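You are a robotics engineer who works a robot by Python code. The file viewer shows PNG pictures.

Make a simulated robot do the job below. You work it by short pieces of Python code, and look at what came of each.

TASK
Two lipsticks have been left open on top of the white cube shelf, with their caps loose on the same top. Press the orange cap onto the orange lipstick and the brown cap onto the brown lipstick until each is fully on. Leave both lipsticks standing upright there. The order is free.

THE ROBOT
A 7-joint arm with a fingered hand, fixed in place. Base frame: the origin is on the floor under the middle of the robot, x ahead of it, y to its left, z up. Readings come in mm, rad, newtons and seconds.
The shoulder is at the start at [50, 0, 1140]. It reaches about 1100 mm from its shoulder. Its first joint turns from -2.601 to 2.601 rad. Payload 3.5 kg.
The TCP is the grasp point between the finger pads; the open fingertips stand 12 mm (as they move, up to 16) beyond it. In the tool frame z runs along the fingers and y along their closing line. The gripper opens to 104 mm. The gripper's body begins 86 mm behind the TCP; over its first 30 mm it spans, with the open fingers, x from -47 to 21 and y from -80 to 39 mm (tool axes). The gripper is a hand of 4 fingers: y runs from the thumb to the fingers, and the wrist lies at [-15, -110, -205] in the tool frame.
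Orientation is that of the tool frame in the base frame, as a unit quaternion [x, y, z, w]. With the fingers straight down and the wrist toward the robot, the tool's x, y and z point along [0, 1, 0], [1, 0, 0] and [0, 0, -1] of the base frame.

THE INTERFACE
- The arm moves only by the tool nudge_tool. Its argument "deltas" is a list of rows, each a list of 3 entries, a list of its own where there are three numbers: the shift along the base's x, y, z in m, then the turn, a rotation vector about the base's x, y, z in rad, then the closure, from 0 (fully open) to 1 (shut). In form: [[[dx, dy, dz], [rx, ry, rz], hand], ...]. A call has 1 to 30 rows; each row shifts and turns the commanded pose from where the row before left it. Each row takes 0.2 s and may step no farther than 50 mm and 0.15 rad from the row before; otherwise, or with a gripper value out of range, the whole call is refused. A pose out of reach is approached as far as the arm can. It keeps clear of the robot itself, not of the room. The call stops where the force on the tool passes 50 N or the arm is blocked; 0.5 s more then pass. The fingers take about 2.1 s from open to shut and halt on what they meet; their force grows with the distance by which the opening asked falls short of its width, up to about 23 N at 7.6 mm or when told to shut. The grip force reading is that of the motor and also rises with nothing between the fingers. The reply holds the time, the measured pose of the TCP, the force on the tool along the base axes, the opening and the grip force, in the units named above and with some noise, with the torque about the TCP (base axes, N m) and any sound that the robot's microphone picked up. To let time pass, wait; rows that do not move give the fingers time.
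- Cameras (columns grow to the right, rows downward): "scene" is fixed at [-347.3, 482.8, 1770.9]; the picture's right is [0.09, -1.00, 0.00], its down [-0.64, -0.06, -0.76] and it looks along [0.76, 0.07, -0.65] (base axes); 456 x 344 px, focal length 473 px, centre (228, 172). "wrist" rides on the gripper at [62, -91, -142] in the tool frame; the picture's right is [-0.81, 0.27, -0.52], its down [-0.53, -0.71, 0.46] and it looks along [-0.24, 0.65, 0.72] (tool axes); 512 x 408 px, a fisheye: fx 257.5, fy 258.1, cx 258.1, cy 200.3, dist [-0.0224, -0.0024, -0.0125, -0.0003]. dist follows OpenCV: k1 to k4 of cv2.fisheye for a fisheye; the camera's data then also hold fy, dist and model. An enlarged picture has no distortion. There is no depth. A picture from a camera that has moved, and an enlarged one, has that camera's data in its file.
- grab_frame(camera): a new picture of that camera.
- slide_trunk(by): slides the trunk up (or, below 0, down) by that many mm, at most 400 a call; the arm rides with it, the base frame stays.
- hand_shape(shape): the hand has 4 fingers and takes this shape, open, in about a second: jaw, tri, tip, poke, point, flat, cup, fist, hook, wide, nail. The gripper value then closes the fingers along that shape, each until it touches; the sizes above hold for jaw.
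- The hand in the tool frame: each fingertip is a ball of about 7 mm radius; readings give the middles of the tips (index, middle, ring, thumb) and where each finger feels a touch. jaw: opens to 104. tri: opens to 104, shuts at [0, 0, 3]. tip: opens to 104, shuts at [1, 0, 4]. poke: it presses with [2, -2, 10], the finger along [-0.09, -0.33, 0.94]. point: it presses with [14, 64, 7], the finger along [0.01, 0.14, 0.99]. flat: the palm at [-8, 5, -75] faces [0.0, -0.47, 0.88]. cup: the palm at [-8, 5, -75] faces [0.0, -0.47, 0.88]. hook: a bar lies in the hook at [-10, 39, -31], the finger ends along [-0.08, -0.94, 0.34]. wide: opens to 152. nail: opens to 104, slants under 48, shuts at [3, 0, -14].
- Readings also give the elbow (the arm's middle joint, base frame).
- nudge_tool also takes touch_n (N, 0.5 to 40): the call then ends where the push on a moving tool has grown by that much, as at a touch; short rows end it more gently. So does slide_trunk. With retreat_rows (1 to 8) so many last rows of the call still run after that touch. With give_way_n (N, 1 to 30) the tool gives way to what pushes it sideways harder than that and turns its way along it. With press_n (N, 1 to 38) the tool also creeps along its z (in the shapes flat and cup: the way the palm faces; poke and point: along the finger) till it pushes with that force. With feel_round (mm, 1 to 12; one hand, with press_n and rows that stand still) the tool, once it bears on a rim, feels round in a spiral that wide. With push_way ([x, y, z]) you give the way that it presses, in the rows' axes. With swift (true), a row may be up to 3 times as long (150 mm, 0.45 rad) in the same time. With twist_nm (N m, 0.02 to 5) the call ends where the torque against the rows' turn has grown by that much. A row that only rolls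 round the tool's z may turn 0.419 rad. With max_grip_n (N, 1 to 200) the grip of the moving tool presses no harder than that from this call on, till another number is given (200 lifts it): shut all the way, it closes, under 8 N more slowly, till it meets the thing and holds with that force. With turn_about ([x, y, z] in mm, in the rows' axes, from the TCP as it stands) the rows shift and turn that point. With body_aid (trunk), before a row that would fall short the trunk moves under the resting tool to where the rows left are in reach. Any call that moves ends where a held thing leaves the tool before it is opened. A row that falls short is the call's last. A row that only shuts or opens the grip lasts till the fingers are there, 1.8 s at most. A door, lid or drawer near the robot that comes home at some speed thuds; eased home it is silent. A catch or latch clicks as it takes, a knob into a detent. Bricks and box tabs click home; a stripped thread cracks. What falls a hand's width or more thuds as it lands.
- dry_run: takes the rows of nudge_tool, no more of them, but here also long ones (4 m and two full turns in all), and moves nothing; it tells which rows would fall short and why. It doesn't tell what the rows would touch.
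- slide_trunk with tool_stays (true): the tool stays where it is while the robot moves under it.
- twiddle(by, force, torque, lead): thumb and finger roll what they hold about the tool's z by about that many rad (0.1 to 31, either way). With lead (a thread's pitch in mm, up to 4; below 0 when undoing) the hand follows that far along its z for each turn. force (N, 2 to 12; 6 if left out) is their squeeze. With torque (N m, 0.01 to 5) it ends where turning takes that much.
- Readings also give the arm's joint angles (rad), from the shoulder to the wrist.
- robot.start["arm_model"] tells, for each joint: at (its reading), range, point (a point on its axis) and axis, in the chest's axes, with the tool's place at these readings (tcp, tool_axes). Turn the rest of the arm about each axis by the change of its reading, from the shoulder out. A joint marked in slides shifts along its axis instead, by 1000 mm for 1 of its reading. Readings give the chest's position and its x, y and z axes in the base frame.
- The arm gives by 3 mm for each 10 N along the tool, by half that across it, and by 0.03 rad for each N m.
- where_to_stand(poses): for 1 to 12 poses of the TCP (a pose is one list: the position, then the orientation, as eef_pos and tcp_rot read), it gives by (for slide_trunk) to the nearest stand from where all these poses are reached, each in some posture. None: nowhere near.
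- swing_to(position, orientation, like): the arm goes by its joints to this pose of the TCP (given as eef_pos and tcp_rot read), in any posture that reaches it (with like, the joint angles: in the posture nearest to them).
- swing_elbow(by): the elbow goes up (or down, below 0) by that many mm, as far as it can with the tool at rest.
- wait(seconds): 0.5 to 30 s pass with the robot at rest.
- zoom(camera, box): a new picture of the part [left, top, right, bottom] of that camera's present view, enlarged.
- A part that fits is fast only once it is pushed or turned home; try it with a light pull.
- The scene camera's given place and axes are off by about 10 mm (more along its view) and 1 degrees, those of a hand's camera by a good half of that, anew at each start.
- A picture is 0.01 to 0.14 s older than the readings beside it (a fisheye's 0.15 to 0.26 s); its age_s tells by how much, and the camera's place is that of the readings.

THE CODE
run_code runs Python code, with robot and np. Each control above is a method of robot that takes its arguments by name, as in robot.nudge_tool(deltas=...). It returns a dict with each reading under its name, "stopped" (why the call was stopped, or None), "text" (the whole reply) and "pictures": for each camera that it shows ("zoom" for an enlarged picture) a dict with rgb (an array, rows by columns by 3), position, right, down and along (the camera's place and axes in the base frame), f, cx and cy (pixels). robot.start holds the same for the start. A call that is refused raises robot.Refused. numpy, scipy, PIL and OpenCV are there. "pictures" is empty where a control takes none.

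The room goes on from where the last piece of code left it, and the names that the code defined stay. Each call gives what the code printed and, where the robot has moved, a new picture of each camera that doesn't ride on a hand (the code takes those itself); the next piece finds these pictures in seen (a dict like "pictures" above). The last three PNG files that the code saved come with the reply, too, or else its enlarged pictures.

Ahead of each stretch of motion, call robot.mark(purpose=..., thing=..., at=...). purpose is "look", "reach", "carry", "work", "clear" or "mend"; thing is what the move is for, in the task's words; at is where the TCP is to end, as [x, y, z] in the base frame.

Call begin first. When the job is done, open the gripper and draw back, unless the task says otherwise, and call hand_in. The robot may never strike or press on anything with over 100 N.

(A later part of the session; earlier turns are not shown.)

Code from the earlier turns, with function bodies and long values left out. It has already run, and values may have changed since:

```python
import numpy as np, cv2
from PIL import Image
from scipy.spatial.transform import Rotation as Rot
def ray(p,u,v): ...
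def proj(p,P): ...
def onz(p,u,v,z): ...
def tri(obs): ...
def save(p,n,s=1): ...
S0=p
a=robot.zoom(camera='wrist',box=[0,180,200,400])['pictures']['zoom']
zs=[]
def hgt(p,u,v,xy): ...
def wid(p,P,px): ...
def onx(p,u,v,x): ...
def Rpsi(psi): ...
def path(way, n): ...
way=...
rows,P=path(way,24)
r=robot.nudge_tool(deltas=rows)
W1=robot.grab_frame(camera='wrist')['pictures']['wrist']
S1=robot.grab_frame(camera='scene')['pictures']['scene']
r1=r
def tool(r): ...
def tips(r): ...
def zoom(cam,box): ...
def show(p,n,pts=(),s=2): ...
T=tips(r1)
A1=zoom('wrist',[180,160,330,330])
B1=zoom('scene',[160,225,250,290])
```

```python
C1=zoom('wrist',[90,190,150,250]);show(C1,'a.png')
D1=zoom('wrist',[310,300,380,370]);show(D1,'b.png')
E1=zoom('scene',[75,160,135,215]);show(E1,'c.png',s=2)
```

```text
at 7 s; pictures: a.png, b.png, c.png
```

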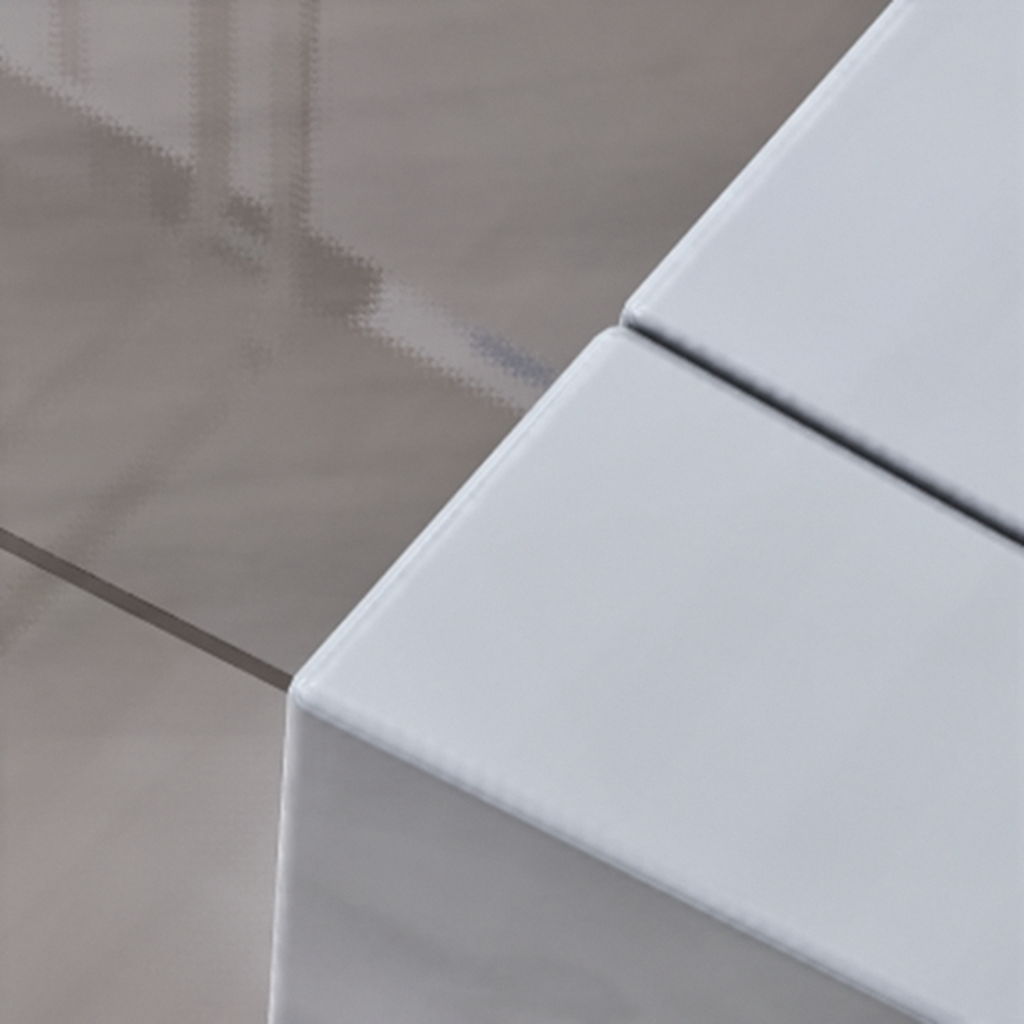

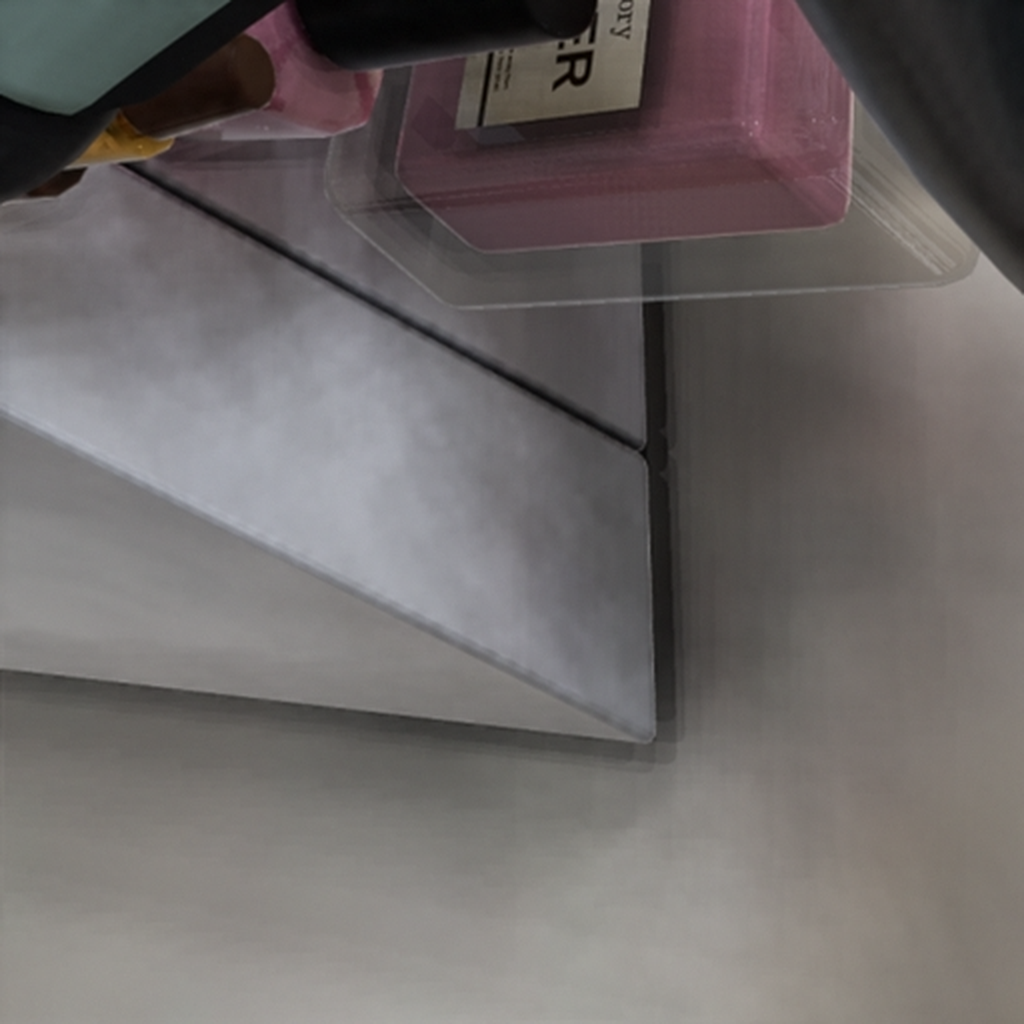

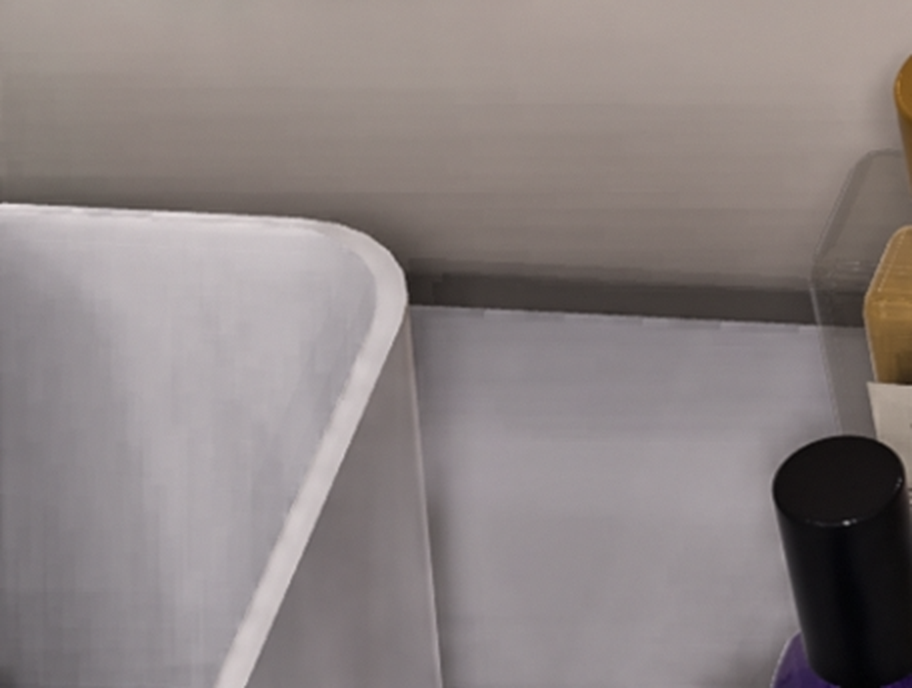

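```python
from scipy.optimize import least_squares
def corr(p,x):
    iss=np.linalg.norm(p['position']-S0['position'])<1
    c=x[:6] if iss else x[6:12]
    M=np.column_stack([p['right'],p['down'],p['along']])
    U,_,V=np.linalg.svd(M);M=U@V
    M2=M@Rot.from_rotvec(c[3:6]).as_matrix()
    q=dict(p);q['position']=p['position']+M@c[:3];q['right'],q['down'],q['along']=M2.T
    return q
names=['bc','sb','fc','sf','btip','otip','bcap','ocap']
init=dict(bc=(345,545,1128),sb=(345,582,1128),fc=(-40,545,1128),sf=(-40,582,1128),btip=(200,570,1191),otip=(181,630,1191),bcap=(71,592,1168),ocap=(70,681,1168))
# obs: (pic, point spec, u, v, sigma mm)
OBS=[(a,('bc','T'),193,41,1.2),(S0,('bc','T'),228.3,191,1.2),(D1,('bc','T'),327.5,371.5,.7),
(a,('sb','T'),151.5,22,1.2),(S0,('sb','T'),209.7,190,1.2),(D1,('sb','T'),323,225.5,.7),
(C1,('fc','T'),146.5,346.5,.6),(C1,('sf','T'),310,163,.6),
(a,('bc','F'),289,140.5,7),(W1,('bc','F'),437/2.5,860/2.5,8),(a,('fc','F'),204,250,8),(W1,('fc','F'),273/2.5,768/2.5,7),
(zs[0],('btip',),829/2.5,258/2.5,.4),(D1,('btip',),126,36,.6),(zs[0],('btip','T'),850/2.5,618/2.5,.5),
(zs[0],('otip',),277/2.5,343/2.5,.4),(zs[0],('otip','T'),326/2.5,708/2.5,.5),
(zs[1],('bcap',),860/2.5,357/2.5,.3),(A1,('bcap',),172.5,212.5,.4),(zs[1],('bcap','T'),882/2.5,530/2.5,.5),(A1,('bcap','T'),128.5,246.5,.7),
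(zs[1],('ocap',),206/2.5,312/2.5,.3),(A1,('ocap',),247,47,.4),(zs[1],('ocap','T'),251/2.5,485/2.5,.5),(A1,('ocap','T'),203.5,90,.7),
(A1,T[0],553/2,276/2,.8),(A1,T[1],648/2,341/2,.8),(A1,T[3],440/2,790/2,2),
(B1,T[0],250/2.5,515/2.5,.8),(B1,T[1],278/2.5,395/2.5,.8),(B1,T[3],884/2.5,497/2.5,.8)]
def getP(x,s):
    if isinstance(s,np.ndarray):return s
    i=names.index(s[0]);P_=x[13+3*i:16+3*i].copy()
    if len(s)>1:P_[2]=x[12] if s[1]=='T' else 0
    return P_
def res(x):
    R_=list(x[:3]/[7,7,12])+list(x[3:6]/0.012)+list(x[6:9]/4)+list(x[9:12]/0.008)
    for p_,s,u,v,sg in OBS:
        q=corr(p_,x);P_=getP(x,s);d=np.linalg.norm(P_-q['position'])
        e=(P_-q['position'])/d-ray(q,u,v);R_+=list(e*d/sg)
    for i in range(4):R_.append(x[15+3*i]-x[12])
    return np.array(R_)
def solve():
    x0=np.r_[np.zeros(12),1128,np.concatenate([init[n] for n in names])].astype(float)
    s=least_squares(res,x0,x_scale='jac');x=s.x
    C=np.linalg.inv(s.jac.T@s.jac);sd=np.sqrt(np.diag(C))
    print('cost',s.cost,'scene',x[:3],np.degrees(x[3:6]),'wrist',x[6:9],np.degrees(x[9:12]),'ZT',round(x[12],1),round(sd[12],1))
    for i,n in enumerate(names):print(n,x[13+3*i:16+3*i],sd[13+3*i:16+3*i])
    print(np.linalg.norm(s.fun[12:-4].reshape(-1,3),axis=1))
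    return x
X=solve()
```

```text
cost 5.164153520839259 scene [-1.  -2.7 -5.5] [-0.4 -0.3  0.3] wrist [-2.2 -3.6  4.9] [-0.   0.  -0.4] ZT 1120.3 1.6
bc [ 350.3  550.4 1120.3] [1.6 1.1 1.9]
sb [ 350.   588.4 1120.3] [1.8 1.1 1.9]
fc [ -33.3  548.6 1120.3] [0.9 1.2 1.9]
sf [ -33.3  585.4 1120.3] [0.9 1.3 1.9]
btip [ 201.2  576.  1184. ] [1.3 0.8 1.5]
otip [ 182.2  636.9 1184.6] [1.4 0.9 1.6]
bcap [  70.8  599.2 1161. ] [0.8 0.8 1.4]
ocap [  70.2  689.2 1161.5] [1.1 1.2 1.5]
[0.  0.3 0.2 0.2 0.4 0.1 0.  0.  0.7 0.6 0.5 0.5 0.2 0.4 0.2 0.1 0.1 0.4
 0.5 0.2 0.5 0.3 0.5 0.2 0.5 0.5 0.4 0.7 0.2 1.1 0.6]
at 7 s; pictures: none, as the robot has not moved
```

```python
def psi_of(r):
    y=tool(r)[1].apply([0,1,0]);return np.degrees(np.arctan2(y[1],y[0]))
def go(r,way,n,c0,Rgoal=None,**kw):
    t,R=tool(r)
    rows,P=path([(0,*t,psi_of(r),c0)]+way,n)
    # spread the small tilt correction over the rows
    e=((Rpsi(psi_of(r)) if Rgoal is None else Rgoal)*R.inv()).as_rotvec()
    if np.linalg.norm(e)>0.008:
        k=max(1,n//3)
        for row in rows[:k]: row[1]=list(np.array(row[1])+e/k)
    return robot.nudge_tool(deltas=rows,**kw)
def brief(r): 
    print({k:r[k] for k in r if k not in('pictures','text','elbow','chest axes','chest position','trunk travel left (down, up)')})
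r=go(r1,[(1,72,594,1195,90,.52),(1.4,71.4,598.2,1175,90,.56),(2,71.4,598.2,1148.5,90,.58)],12,.45);brief(r);r2=r
T2=tips(r2)
A2=zoom('wrist',[195,195,315,315]);B2=zoom('scene',[145,260,220,325])
pts=[(t,7) for t in T2[[0,1,3]]]+[(getP(X,('bcap',)),0),(getP(X,('bcap','T')),0)]
show(corr(A2,X),'a.png',pts);show(corr(B2,X),'b.png',pts,2.5)
```

```text
{'stopped': None, 'time': 9.6, 'eef_pos': [72.2, 597.5, 1148.7], 'tcp_rot': [0.001, 1.0, -0.001, 0.003], 'ft_force': [0.6, -0.2, 0.3], 'torque': [0.02, -0.04, 0.01], 'grip_width': 43.2, 'grip_force': 0.1, 'shape': 'tri', 'fingertips': [[9.0, 29.4, 3.8], [-9.2, 29.6, 4.1], [-26.1, -6.8, -54.4], [-0.3, -29.4, 3.2]], 'joint angles': [-1.494, 1.988, 0.066, 0.066, 0.044, -1.346, -0.072], "joints allow a turn about the tool's z of": [1.571, -0.873]}
at 10 s; pictures: scene, a.png, b.png
```

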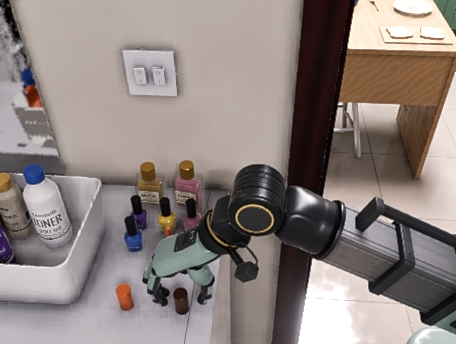

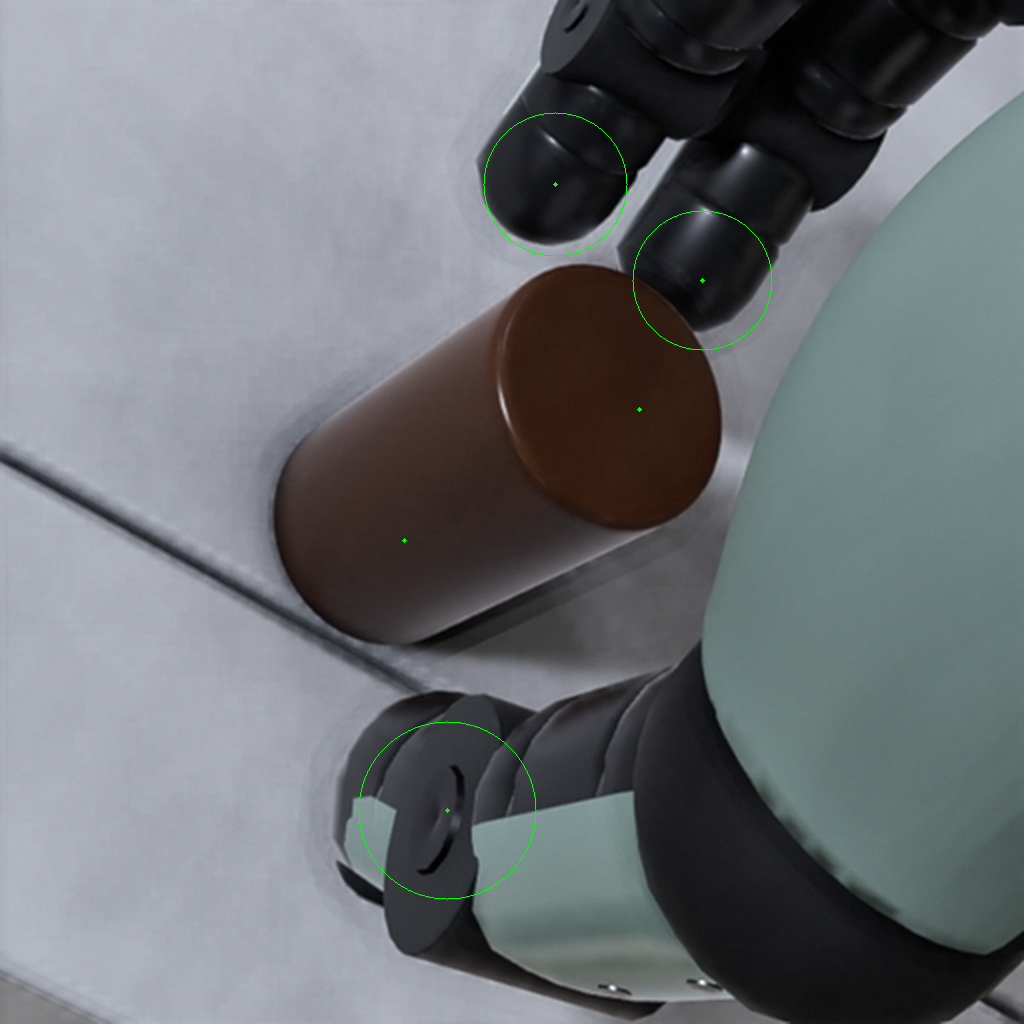

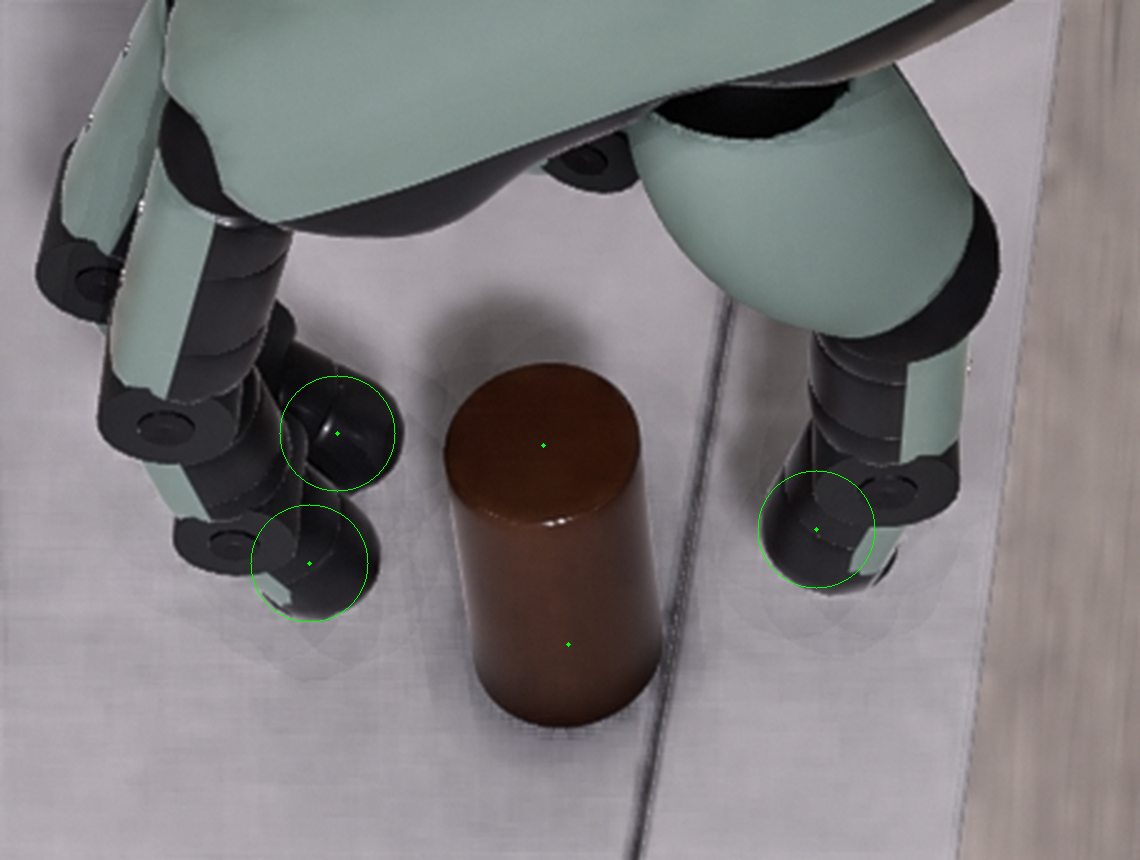

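```python
for i in range(4):
    g=robot.grab_frame(camera='wrist');q=g['pictures']['wrist']
    t,R=tool(g) if 'eef_pos' in g else tool(r2)
    print([k for k in g if k!='pictures'][:5],t,g.get('tcp_rot'),q['position'],R.inv().apply(q['position']-t),np.round(q['along']*1000),np.round(q['right']*1000))
print(A2['position'],np.round(A2['along']*1000),A2['f'],A2['cx'],A2['cy'])
t,R=tool(r1);print(R.inv().apply(A1['position']-t),R.inv().apply(A1['along'])*1000)
t,R=tool(r2);print(R.inv().apply(A2['position']-t),R.inv().apply(A2['along'])*1000)
t,R=tool(robot.start);print(R.inv().apply(a['position']-t),R.inv().apply(a['along'])*1000)
A2b=zoom('wrist',[195,195,315,315]);show(corr(A2b,X),'a.png',pts)
```

```text
['stopped', 'text', 'taken'] [  72.2  597.5 1148.7] None [   9.2  507.6 1292.9] [  62.   -90.3 -144.4] [ 248.  642. -726.] [808. 276. 521.]
['stopped', 'text', 'taken'] [  72.2  597.5 1148.7] None [   9.2  507.6 1292.9] [  62.   -90.3 -144.4] [ 248.  642. -726.] [808. 276. 521.]
['stopped', 'text', 'taken'] [  72.2  597.5 1148.7] None [   9.2  507.6 1292.9] [  62.   -90.3 -144.4] [ 248.  642. -726.] [808. 276. 521.]
['stopped', 'text', 'taken'] [  72.2  597.5 1148.7] None [   9.2  507.6 1292.9] [  62.   -90.3 -144.4] [ 248.  642. -726.] [808. 276. 521.]
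[   9.2  507.6 1292.9] [ 248.  642. -726.] 997.0 269.7 21.6
[  60.9  -90.6 -143.3] [-243.2  643.5  725.7]
[  62.   -90.3 -144.4] [-242.6  643.8  725.7]
[  62.3  -89.1 -144.1] [-245.4  645.5  723.3]
at 10 s; pictures: a.png
```

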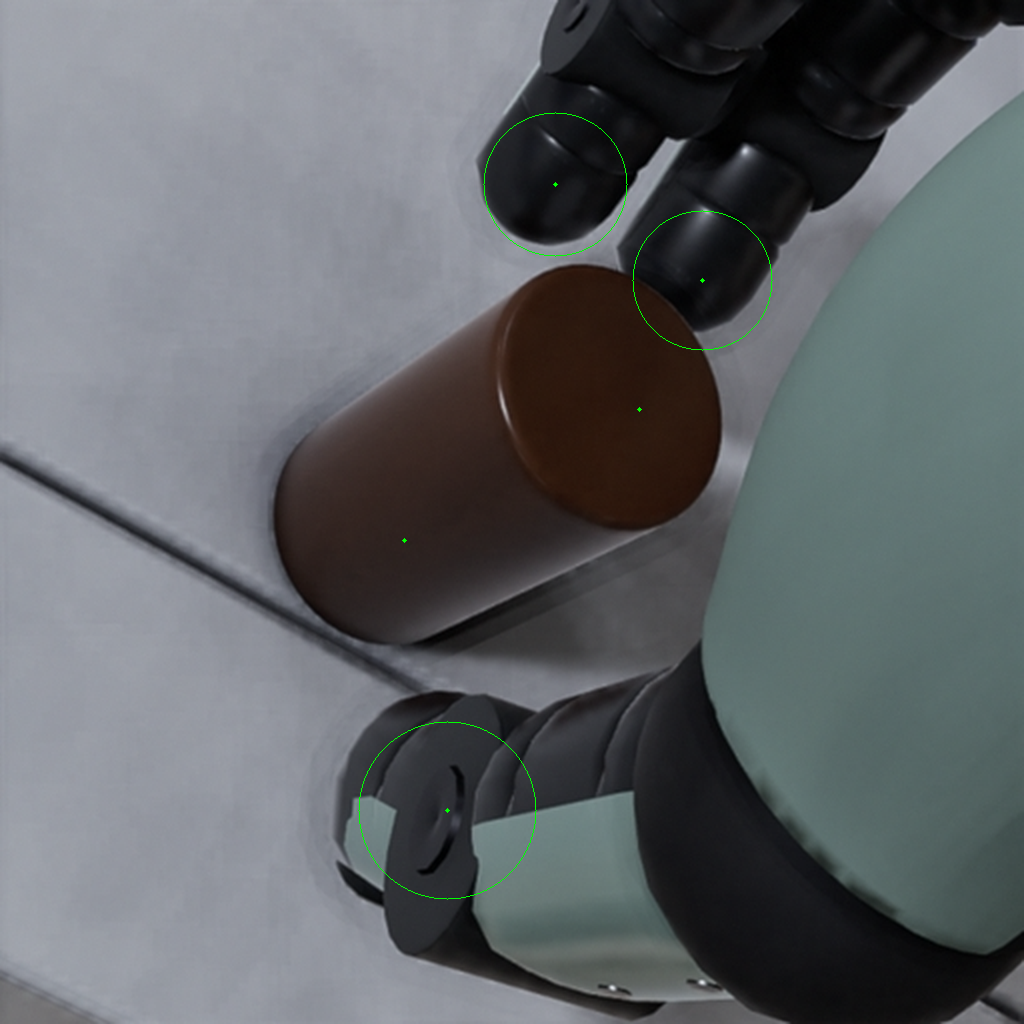

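```python
Z3=[0,0,0]
r=robot.nudge_tool(deltas=[[[-0.0008,0.0019,0],Z3,0.63],[Z3,Z3,0.69],[Z3,Z3,0.74],[Z3,Z3,0.78],[Z3,Z3,1.0]]);print(r['text']);r3=r
T3=tips(r3)
A3=zoom('wrist',[195,195,315,315]);B3=zoom('scene',[145,260,220,325])
pts=[(t,7) for t in T3[[0,1,3]]]+[(getP(X,('bcap',)),0),(getP(X,('bcap','T')),0)]
show(corr(A3,X),'a.png',pts);show(corr(B3,X),'b.png',pts,2.5)
t,R=tool(r3);print(R.inv().apply(A3['position']-t),R.inv().apply(A3['along'])*1000)
```

```text
time: 12.0
eef_pos: [72.5, 598.6, 1149.3]
tcp_rot: [0.001, 1.0, -0.001, 0.003]
ft_force: [0.5, 0.6, 0.0]
mean force: [0.07, 0.02, 0.15]
torque: [0.01, 0.0, 0.0]
grip_width: 16.6
grip_force: 17.0
shape: tri
fingertips: [[8.7, 16.4, 4.3], [-8.7, 14.5, 2.9], [-24.7, -7.3, -59.2], [0.1, -13.9, 2.4]]
touch: [[6.6, 12.4, 3.3], [-4.7, 11.3, 3.6], -, [-0.1, -7.9, 2.0]]
joint angles: [-1.496, 1.986, 0.068, 0.068, 0.042, -1.344, -0.072]
elbow: [79.0, 397.5, 1316.2]
joints allow a turn about the tool's z of: [1.571, -1.047]
trunk travel left (down, up): [-625.0, 85.0]
chest position: [-1.6, 1.9, 1139.0]
chest axes: [[1.0, 0.0, 0.001], [0.0, 1.0, -0.0012], [-0.001, 0.0012, 1.0]]
[  61.6  -89.8 -143.2] [-242.1  640.8  728.6]
at 12 s; pictures: scene, a.png, b.png
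```

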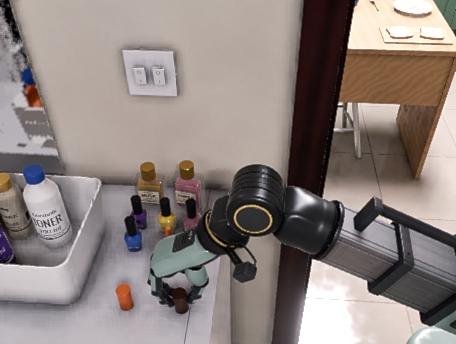

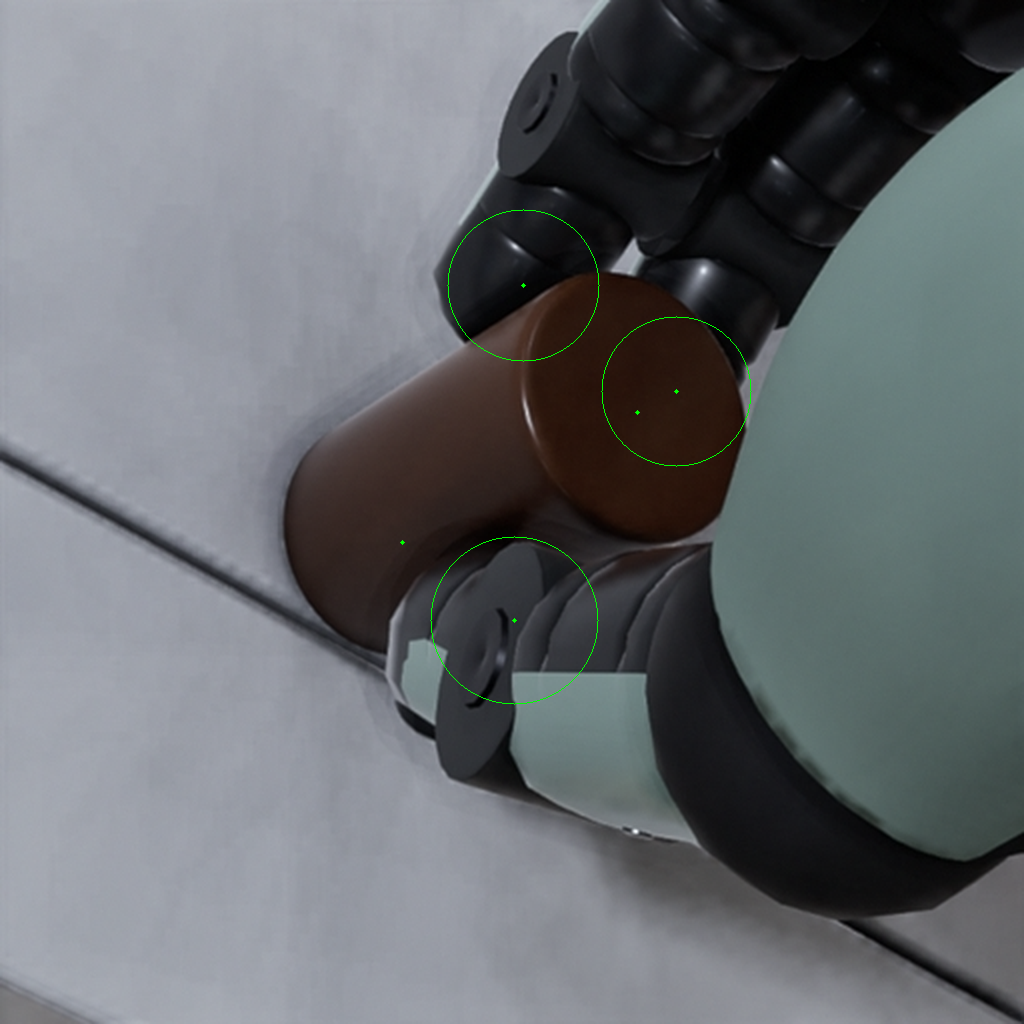

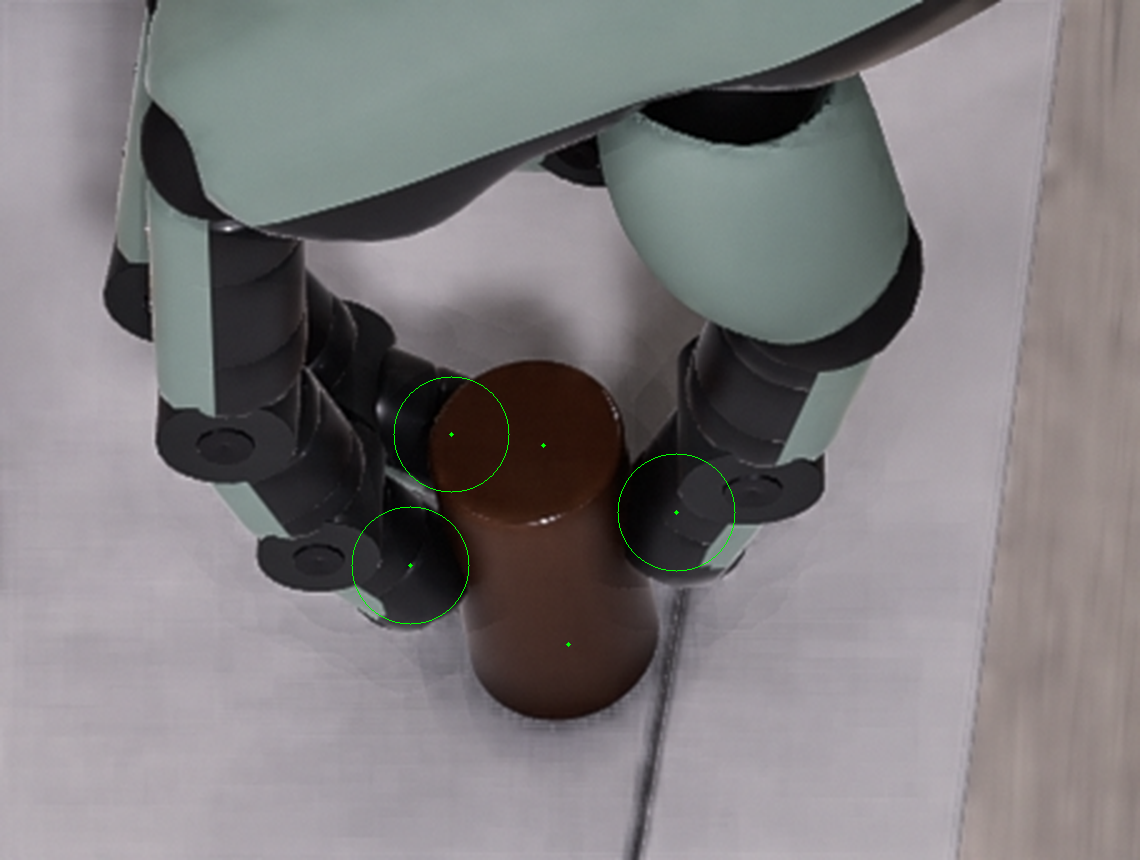

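```python
robot.mark(purpose='carry',thing='brown cap',at=[201,575,1221])
r=go(r3,[(0.8,76,598,1190,90,1),(1.5,115,591,1226,90,1),(2.4,185,578,1230,90,1),(3,201.5,575,1222,90,1)],14,1);print(r['text']);r4=r
T4=tips(r4)
A4=zoom('wrist',[165,215,295,345]);B4=zoom('scene',[165,185,245,258])
pts=[(t,7) for t in T4[[0,1,3]]]+[(getP(X,('btip',)),0),(getP(X,('btip','T')),0)]
show(corr(A4,X),'a.png',pts);show(corr(B4,X),'b.png',pts,2.5)
t,R=tool(r4);print(R.inv().apply(A4['position']-t),R.inv().apply(A4['along'])*1000)
```

```text
time: 15.4
eef_pos: [198.8, 577.6, 1223.0]
tcp_rot: [0.001, 1.0, -0.001, 0.003]
ft_force: [-0.5, -0.2, -0.2]
torque: [-0.01, -0.02, -0.02]
grip_width: 14.6
grip_force: 23.6
shape: tri
fingertips: [[8.1, 15.6, 3.9], [-8.5, 13.4, 3.4], [-25.0, -5.0, -64.9], [0.7, -14.0, 2.5]]
touch: [[5.5, 11.1, 3.6], [-4.4, 11.2, 4.4], -, [1.4, -9.5, 3.6]]
joint angles: [-1.232, 2.1, 0.086, 0.086, 0.197, -1.485, -0.293]
elbow: [185.6, 385.1, 1381.6]
joints allow a turn about the tool's z of: [1.745, -0.698]
trunk travel left (down, up): [-625.0, 85.0]
chest position: [-1.4, 1.8, 1139.1]
chest axes: [[1.0, 0.0, 0.0009], [0.0, 1.0, -0.0012], [-0.0009, 0.0012, 1.0]]
[  60.5  -91.1 -143.5] [-242.6  643.7  725.7]
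at 15 s; pictures: scene, a.png, b.png
```

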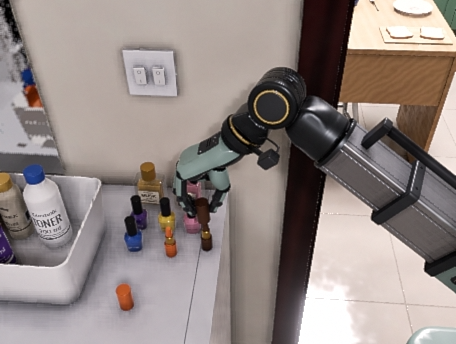

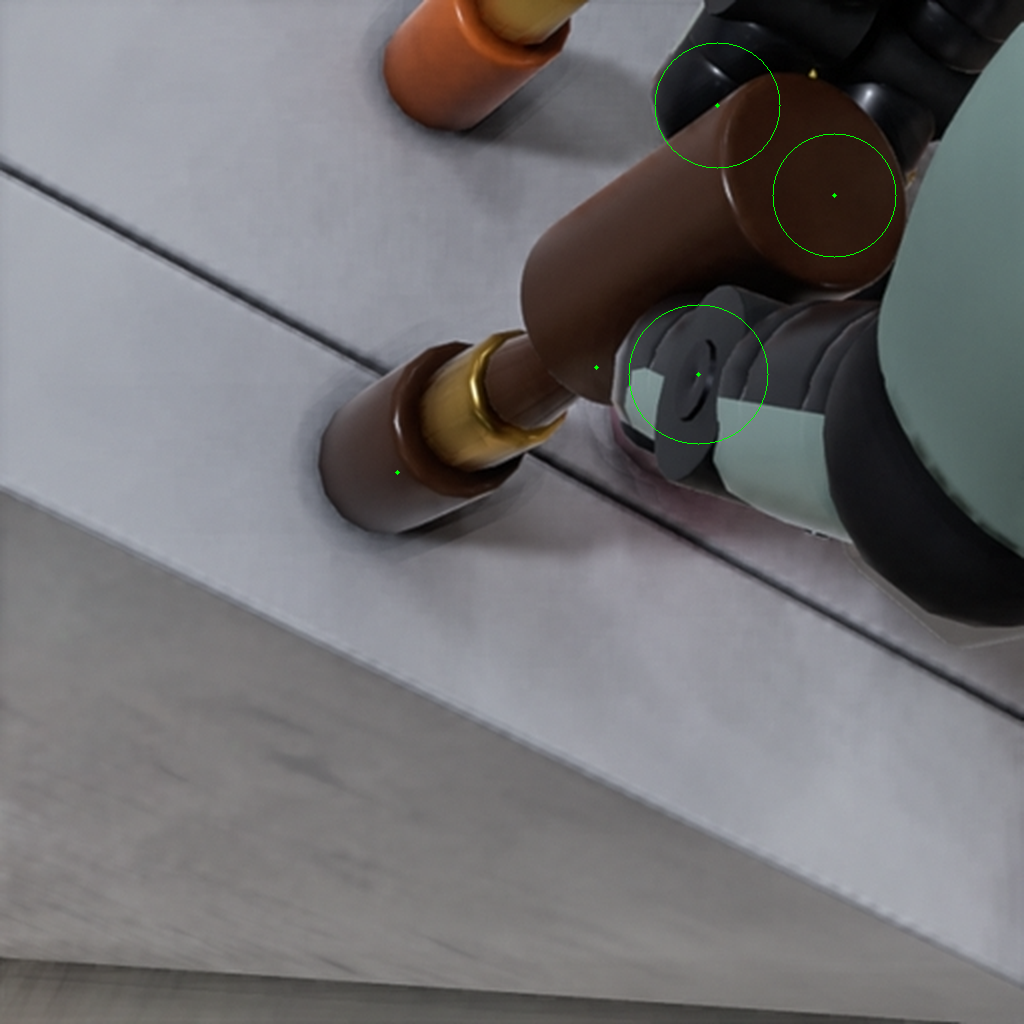

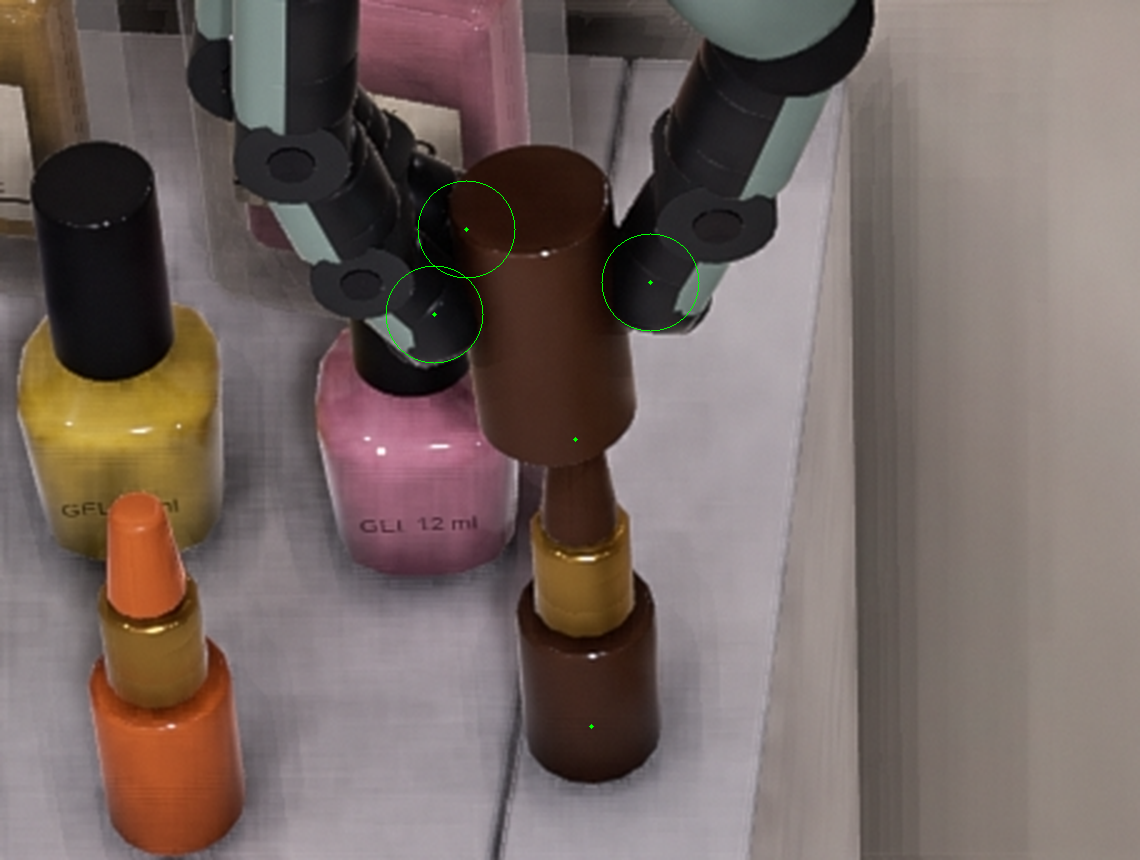

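```python
from scipy.ndimage import map_coordinates, gaussian_filter
def projv(p,P):
    q=np.atleast_2d(P)-p['position'];z_=q@p['along']
    return np.c_[p['cx']+p['f']*(q@p['right'])/z_,p['cy']+p['f']*(q@p['down'])/z_]
def frame(p,c,d):
    v=p['position']-c;v=v-(v@d)*d;L=np.linalg.norm(v);e1=v/L;return e1,np.cross(d,e1),L
def curve(p,c,d,f):
    # ('s',r,h0,h1,sign) side line ; ('r',r,h,a0,a1) rim arc, angle 0 = nearest to the camera, + = picture right
    e1,e2,L=frame(p,c,d)
    if f[0]=='s':
        _,r_,h0,h1,sg=f;an=np.arccos(r_/L)*sg;h=np.linspace(h0,h1,max(4,int(abs(h1-h0))))
        return projv(p,c+r_*(np.cos(an)*e1+np.sin(an)*e2)+h[:,None]*d)
    _,r_,h,a0,a1=f;an=np.radians(np.linspace(a0,a1,max(4,int(abs(a1-a0)/8))))
    return projv(p,c+h*d+r_*(np.cos(an)[:,None]*e1+np.sin(an)[:,None]*e2))
def normals(U):
    t=np.gradient(U,axis=0);t/=np.linalg.norm(t,axis=1)[:,None];return np.c_[-t[:,1],t[:,0]]
def snap(p,U,k):
    if 'g' not in p: p['g']=gaussian_filter(np.sqrt(p['rgb'].astype(float)),(0.8,0.8,0))
    N=normals(U);s=np.arange(-k,k+.01,.25);Q=U[:,None]+s[None,:,None]*N[:,None]-0.5
    V=np.stack([map_coordinates(p['g'][...,c],[Q[...,1],Q[...,0]],order=1,mode='nearest') for c in range(3)],-1)
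    G=np.linalg.norm(np.gradient(V,axis=1),axis=-1);G=gaussian_filter(G,(0,1.5))*np.exp(-(s/k)**2*.5)
    i=G.argmax(1);return U+s[i][:,None]*N,N
def fit(model,x0,prior,ks=(9,6,4,3,2.5),out=None):
    # model(x) -> list of (pic,c,d,feature)
    x=np.array(x0,float)
    for k in ks:
        E=[snap(p_,curve(p_,c,d,f),k) for p_,c,d,f in model(x)]
        def rs(y):
            R_=[]
            for (p_,c,d,f),(U,N) in zip(model(y),E):
                C_=curve(p_,c,d,f)
                if len(C_)!=len(U): C_=np.c_[[np.interp(np.linspace(0,1,len(U)),np.linspace(0,1,len(C_)),C_[:,j]) for j in (0,1)]].T
                R_+=list(((C_-U)*N).sum(1))
            return np.r_[R_,(y-x0)/prior]
        s=least_squares(rs,x,loss='soft_l1',f_scale=0.6,x_scale='jac');x=s.x
    print('rms px',np.sqrt(np.median(s.fun**2)).round(2))
    if out:
        ims={}
        for (p_,c,d,f),(U,N) in zip(model(x),E):
            key=id(p_);S=2
            if key not in ims: ims[key]=np.array(Image.fromarray((255*(p_['rgb']/255.)**.65).astype(np.uint8)).resize((p_['rgb'].shape[1]*S,p_['rgb'].shape[0]*S),Image.LANCZOS))
            cv2.polylines(ims[key],[(curve(p_,c,d,f)*S*16-8).astype(np.int32)],False,(0,255,0),1,cv2.LINE_AA,4)
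            for u in U: cv2.circle(ims[key],(int(u[0]*S),int(u[1]*S)),1,(255,0,255),-1)
        for n,im in zip(out,ims.values()): Image.fromarray(im).save(n)
    return x
UP=np.array([0,0,1.])
def ax(tx,ty): d=np.array([tx,ty,1.]);return d/np.linalg.norm(d)
pa,pb=corr(A4,X),corr(B4,X)
def lipmodel(x,pics,gold=True):
    c=np.array(x[:3]);rb,hb,rg,hg=x[3:7];M=[]
    for p_ in pics:
        M+=[(p_,c,UP,('s',rb,2,hb-2,1)),(p_,c,UP,('s',rb,2,hb-2,-1)),(p_,c,UP,('r',rb,0.3,-80,80))]
        if gold: M+=[(p_,c,UP,('s',rg,hb+1,hg-2,1)),(p_,c,UP,('s',rg,hb+1,hg-2,-1)),(p_,c,UP,('r',rg,hb,-80,80))]
    return M
Lb=fit(lambda x:lipmodel(x,[pa,pb]),[200,577,1120.3,10.2,27,7.3,44.5],np.array([5,5,5,1,2,1,1.]),out=['a.png','b.png'])
np.set_printoptions(precision=2);print(Lb)
```

```text
rms px 0.51
[ 198.11  575.48 1122.69   10.05   30.69    7.34   44.5 ]
at 15 s; pictures: a.png, b.png
```

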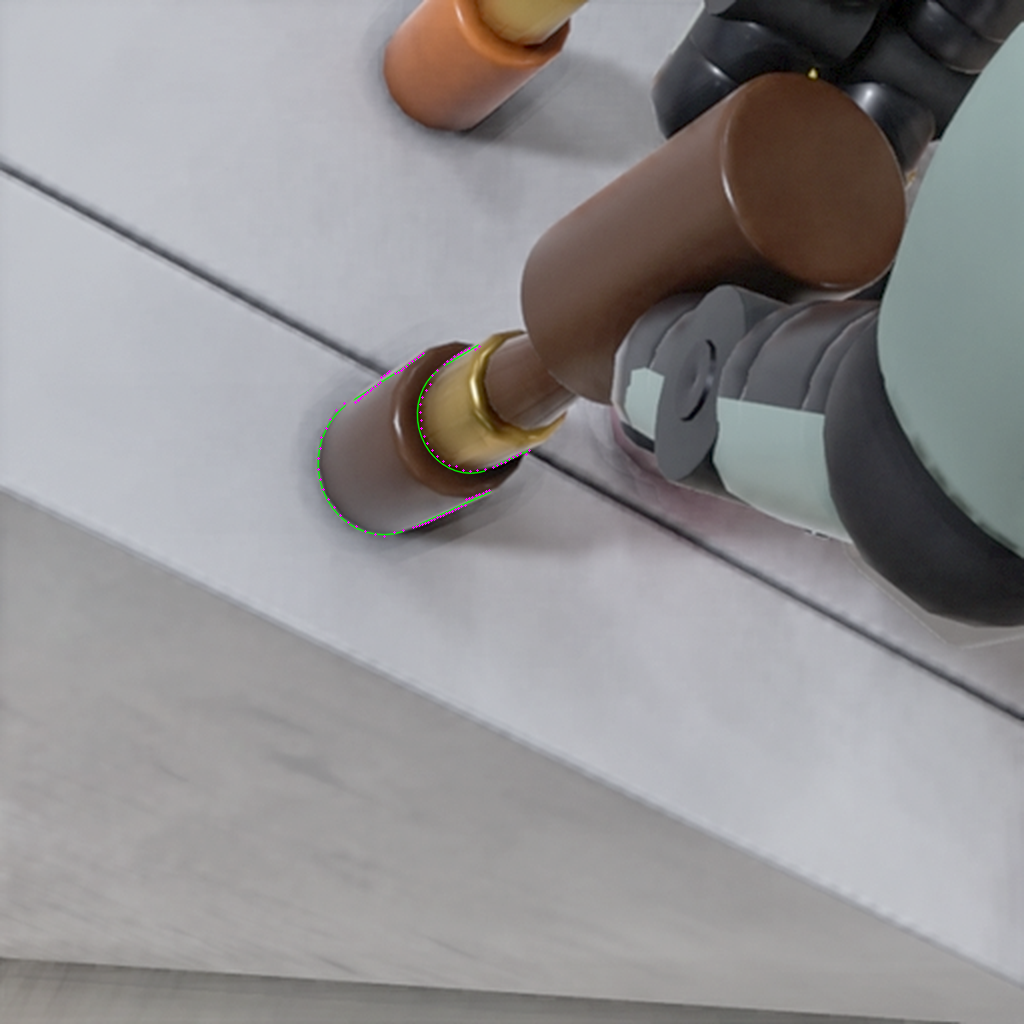

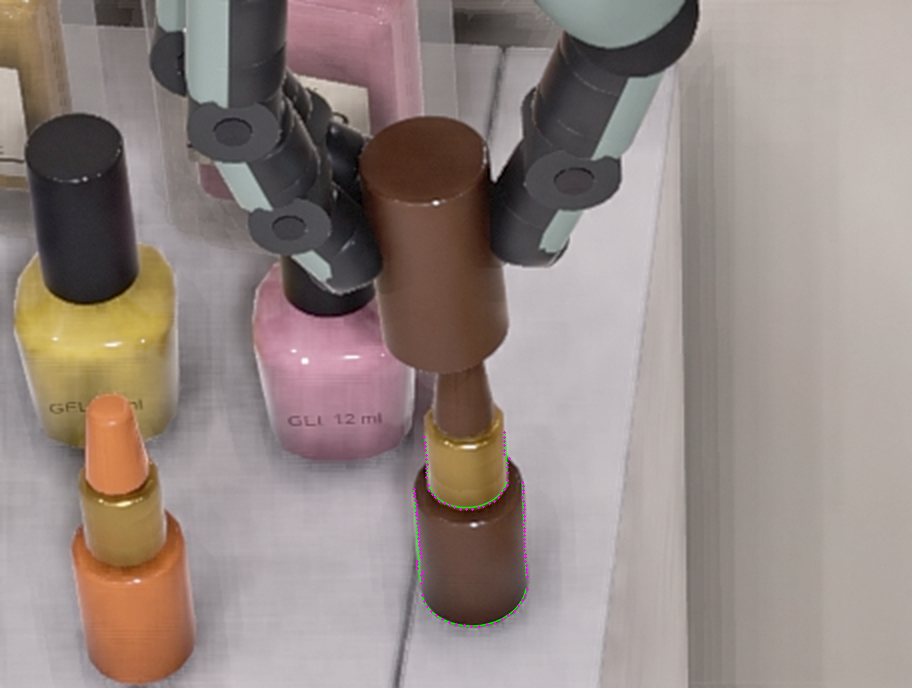

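```python
def capmodel(x,pa,pb):
    c=np.array(x[:3]);d=ax(x[3],x[4]);r_,h=x[5:7]
    return [(pa,c,d,('s',r_,2,20,-1)),(pa,c,d,('s',r_,32,38,-1)),(pa,c,d,('r',r_,0.3,-80,35)),(pa,c,d,('r',r_-.2,h-.2,-185,-100)),(pa,c,d,('r',r_-.2,h-.2,95,150)),
            (pb,c,d,('s',r_,2,14,1)),(pb,c,d,('s',r_,2,12,-1)),(pb,c,d,('s',r_,33,39,1)),(pb,c,d,('r',r_,0.3,-80,80)),(pb,c,d,('r',r_-.2,h-.2,95,240))]
print(tri([(pa,813/2,180/2),(pb,531/2.5,200/2.5)]),tri([(pa,604/2,308/2),(pb,556/2.5,405/2.5)]))
ct=tri([(pa,813/2,180/2),(pb,531/2.5,200/2.5)])[0];cb=tri([(pa,604/2,308/2),(pb,556/2.5,405/2.5)])[0];dd=ct-cb
Cb=fit(lambda x:capmodel(x,pa,pb),[*cb,dd[0]/dd[2],dd[1]/dd[2],11.2,41],np.array([5,5,5,.1,.1,1,2]),ks=(5,4,3,2.5),out=['a.png','b.png'])
print(Cb,np.degrees(Cb[3:5]))
```

```text
(array([ 196.06,  579.42, 1237.05]), [array([ 1.1, -0.5]), array([0.3, 0.6])]) (array([ 195.1 ,  577.18, 1196.98]), [array([ 2.1, -1.4]), array([1.1, 1.1])])
rms px 0.25
[ 195.66  577.46 1195.87    0.01    0.05   11.33   41.6 ] [0.45 3.09]
at 15 s; pictures: a.png, b.png
```

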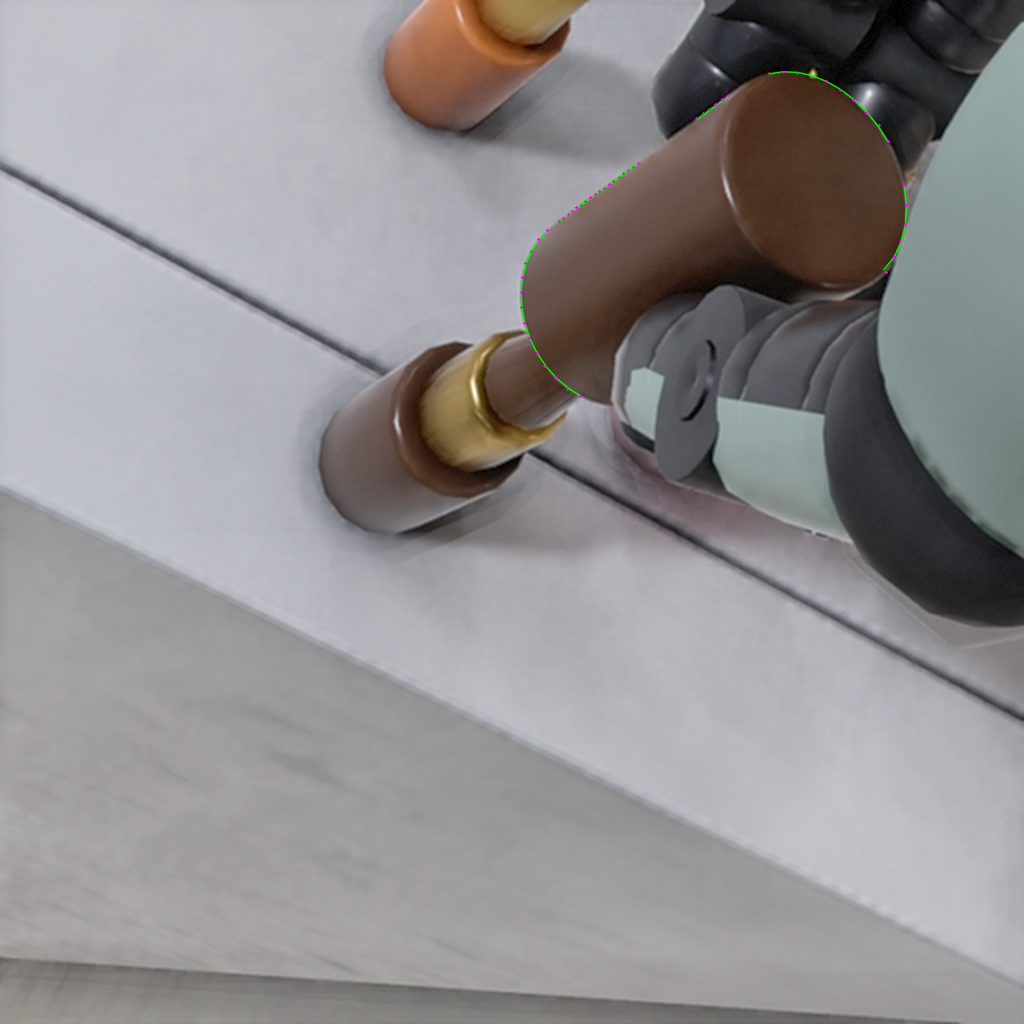

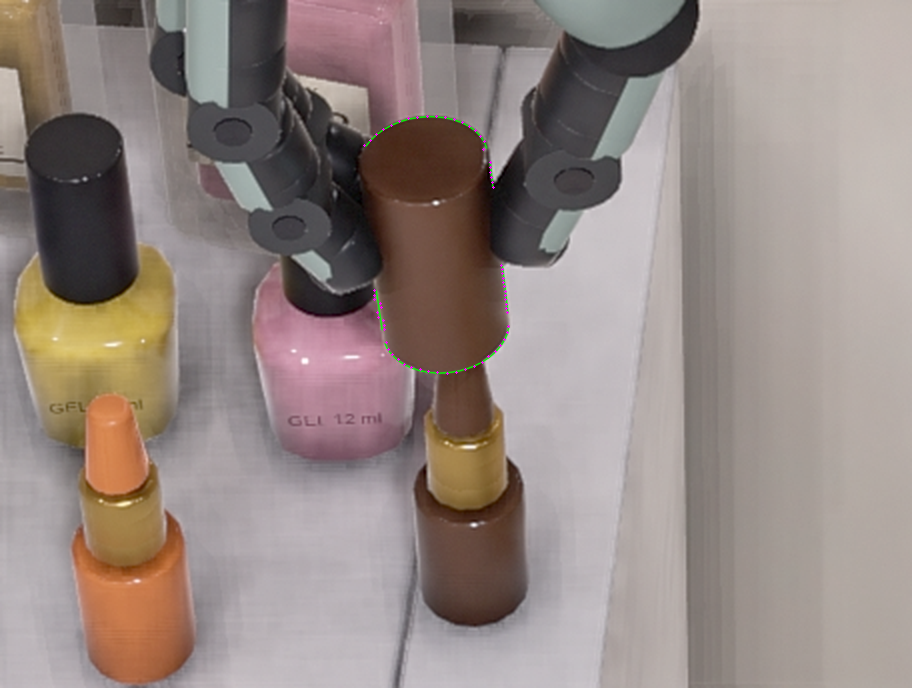

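```python
def align_rows(r,C,L,dz,n=3,hand=1.0):
    t,R=tool(r);d=ax(C[3],C[4]);rv=np.cross(d,UP)
    cb=np.array(C[:3]);arm=cb-t
    sh=np.array([L[0]-cb[0],L[1]-cb[1],dz])-(Rot.from_rotvec(rv).apply(arm)-arm)
    print('shift',sh,'turn',np.degrees(rv))
    return [[list(sh/1000/n),list(rv/n),hand] for _ in range(n)]
rows=align_rows(r4,Cb,Lb,-5,3)+[[[0,0,-0.004],Z3,1],[[0,0,-0.003],Z3,1]]
robot.mark(purpose='work',thing='brown cap onto brown lipstick',at=[201,574,1180])
r=robot.nudge_tool(deltas=rows,touch_n=3);print(r['text']);r5=r
A5=zoom('wrist',[185,220,295,330]);B5=zoom('scene',[172,195,242,256])
pa,pb=corr(A5,X),corr(B5,X)
save(A5,'a.png',2);save(B5,'b.png',2)
```

```text
shift [ 2.23 -3.44 -5.01] turn [ 3.08 -0.45  0.  ]
time: 16.8
eef_pos: [200.6, 572.8, 1211.7]
tcp_rot: [-0.002, 1.0, 0.025, 0.005]
ft_force: [-0.6, 0.7, 0.5]
torque: [-0.01, 0.0, 0.05]
grip_width: 13.9
grip_force: 23.3
shape: tri
fingertips: [[8.1, 15.6, 3.9], [-7.5, 14.2, 4.2], [-25.0, -5.0, -64.9], [0.1, -14.3, 3.3]]
touch: [[5.9, 11.5, 3.3], [-4.4, 11.1, 4.5], -, [-0.6, -9.6, 2.5]]
joint angles: [-1.218, 2.086, 0.075, 0.075, 0.222, -1.421, -0.316]
elbow: [187.0, 367.4, 1362.7]
joints allow a turn about the tool's z of: [1.745, -0.698]
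trunk travel left (down, up): [-625.0, 85.0]
chest position: [-1.4, 1.8, 1139.1]
chest axes: [[1.0, 0.0, 0.0009], [0.0, 1.0, -0.0011], [-0.0009, 0.0011, 1.0]]
at 17 s; pictures: scene, a.png, b.png
```

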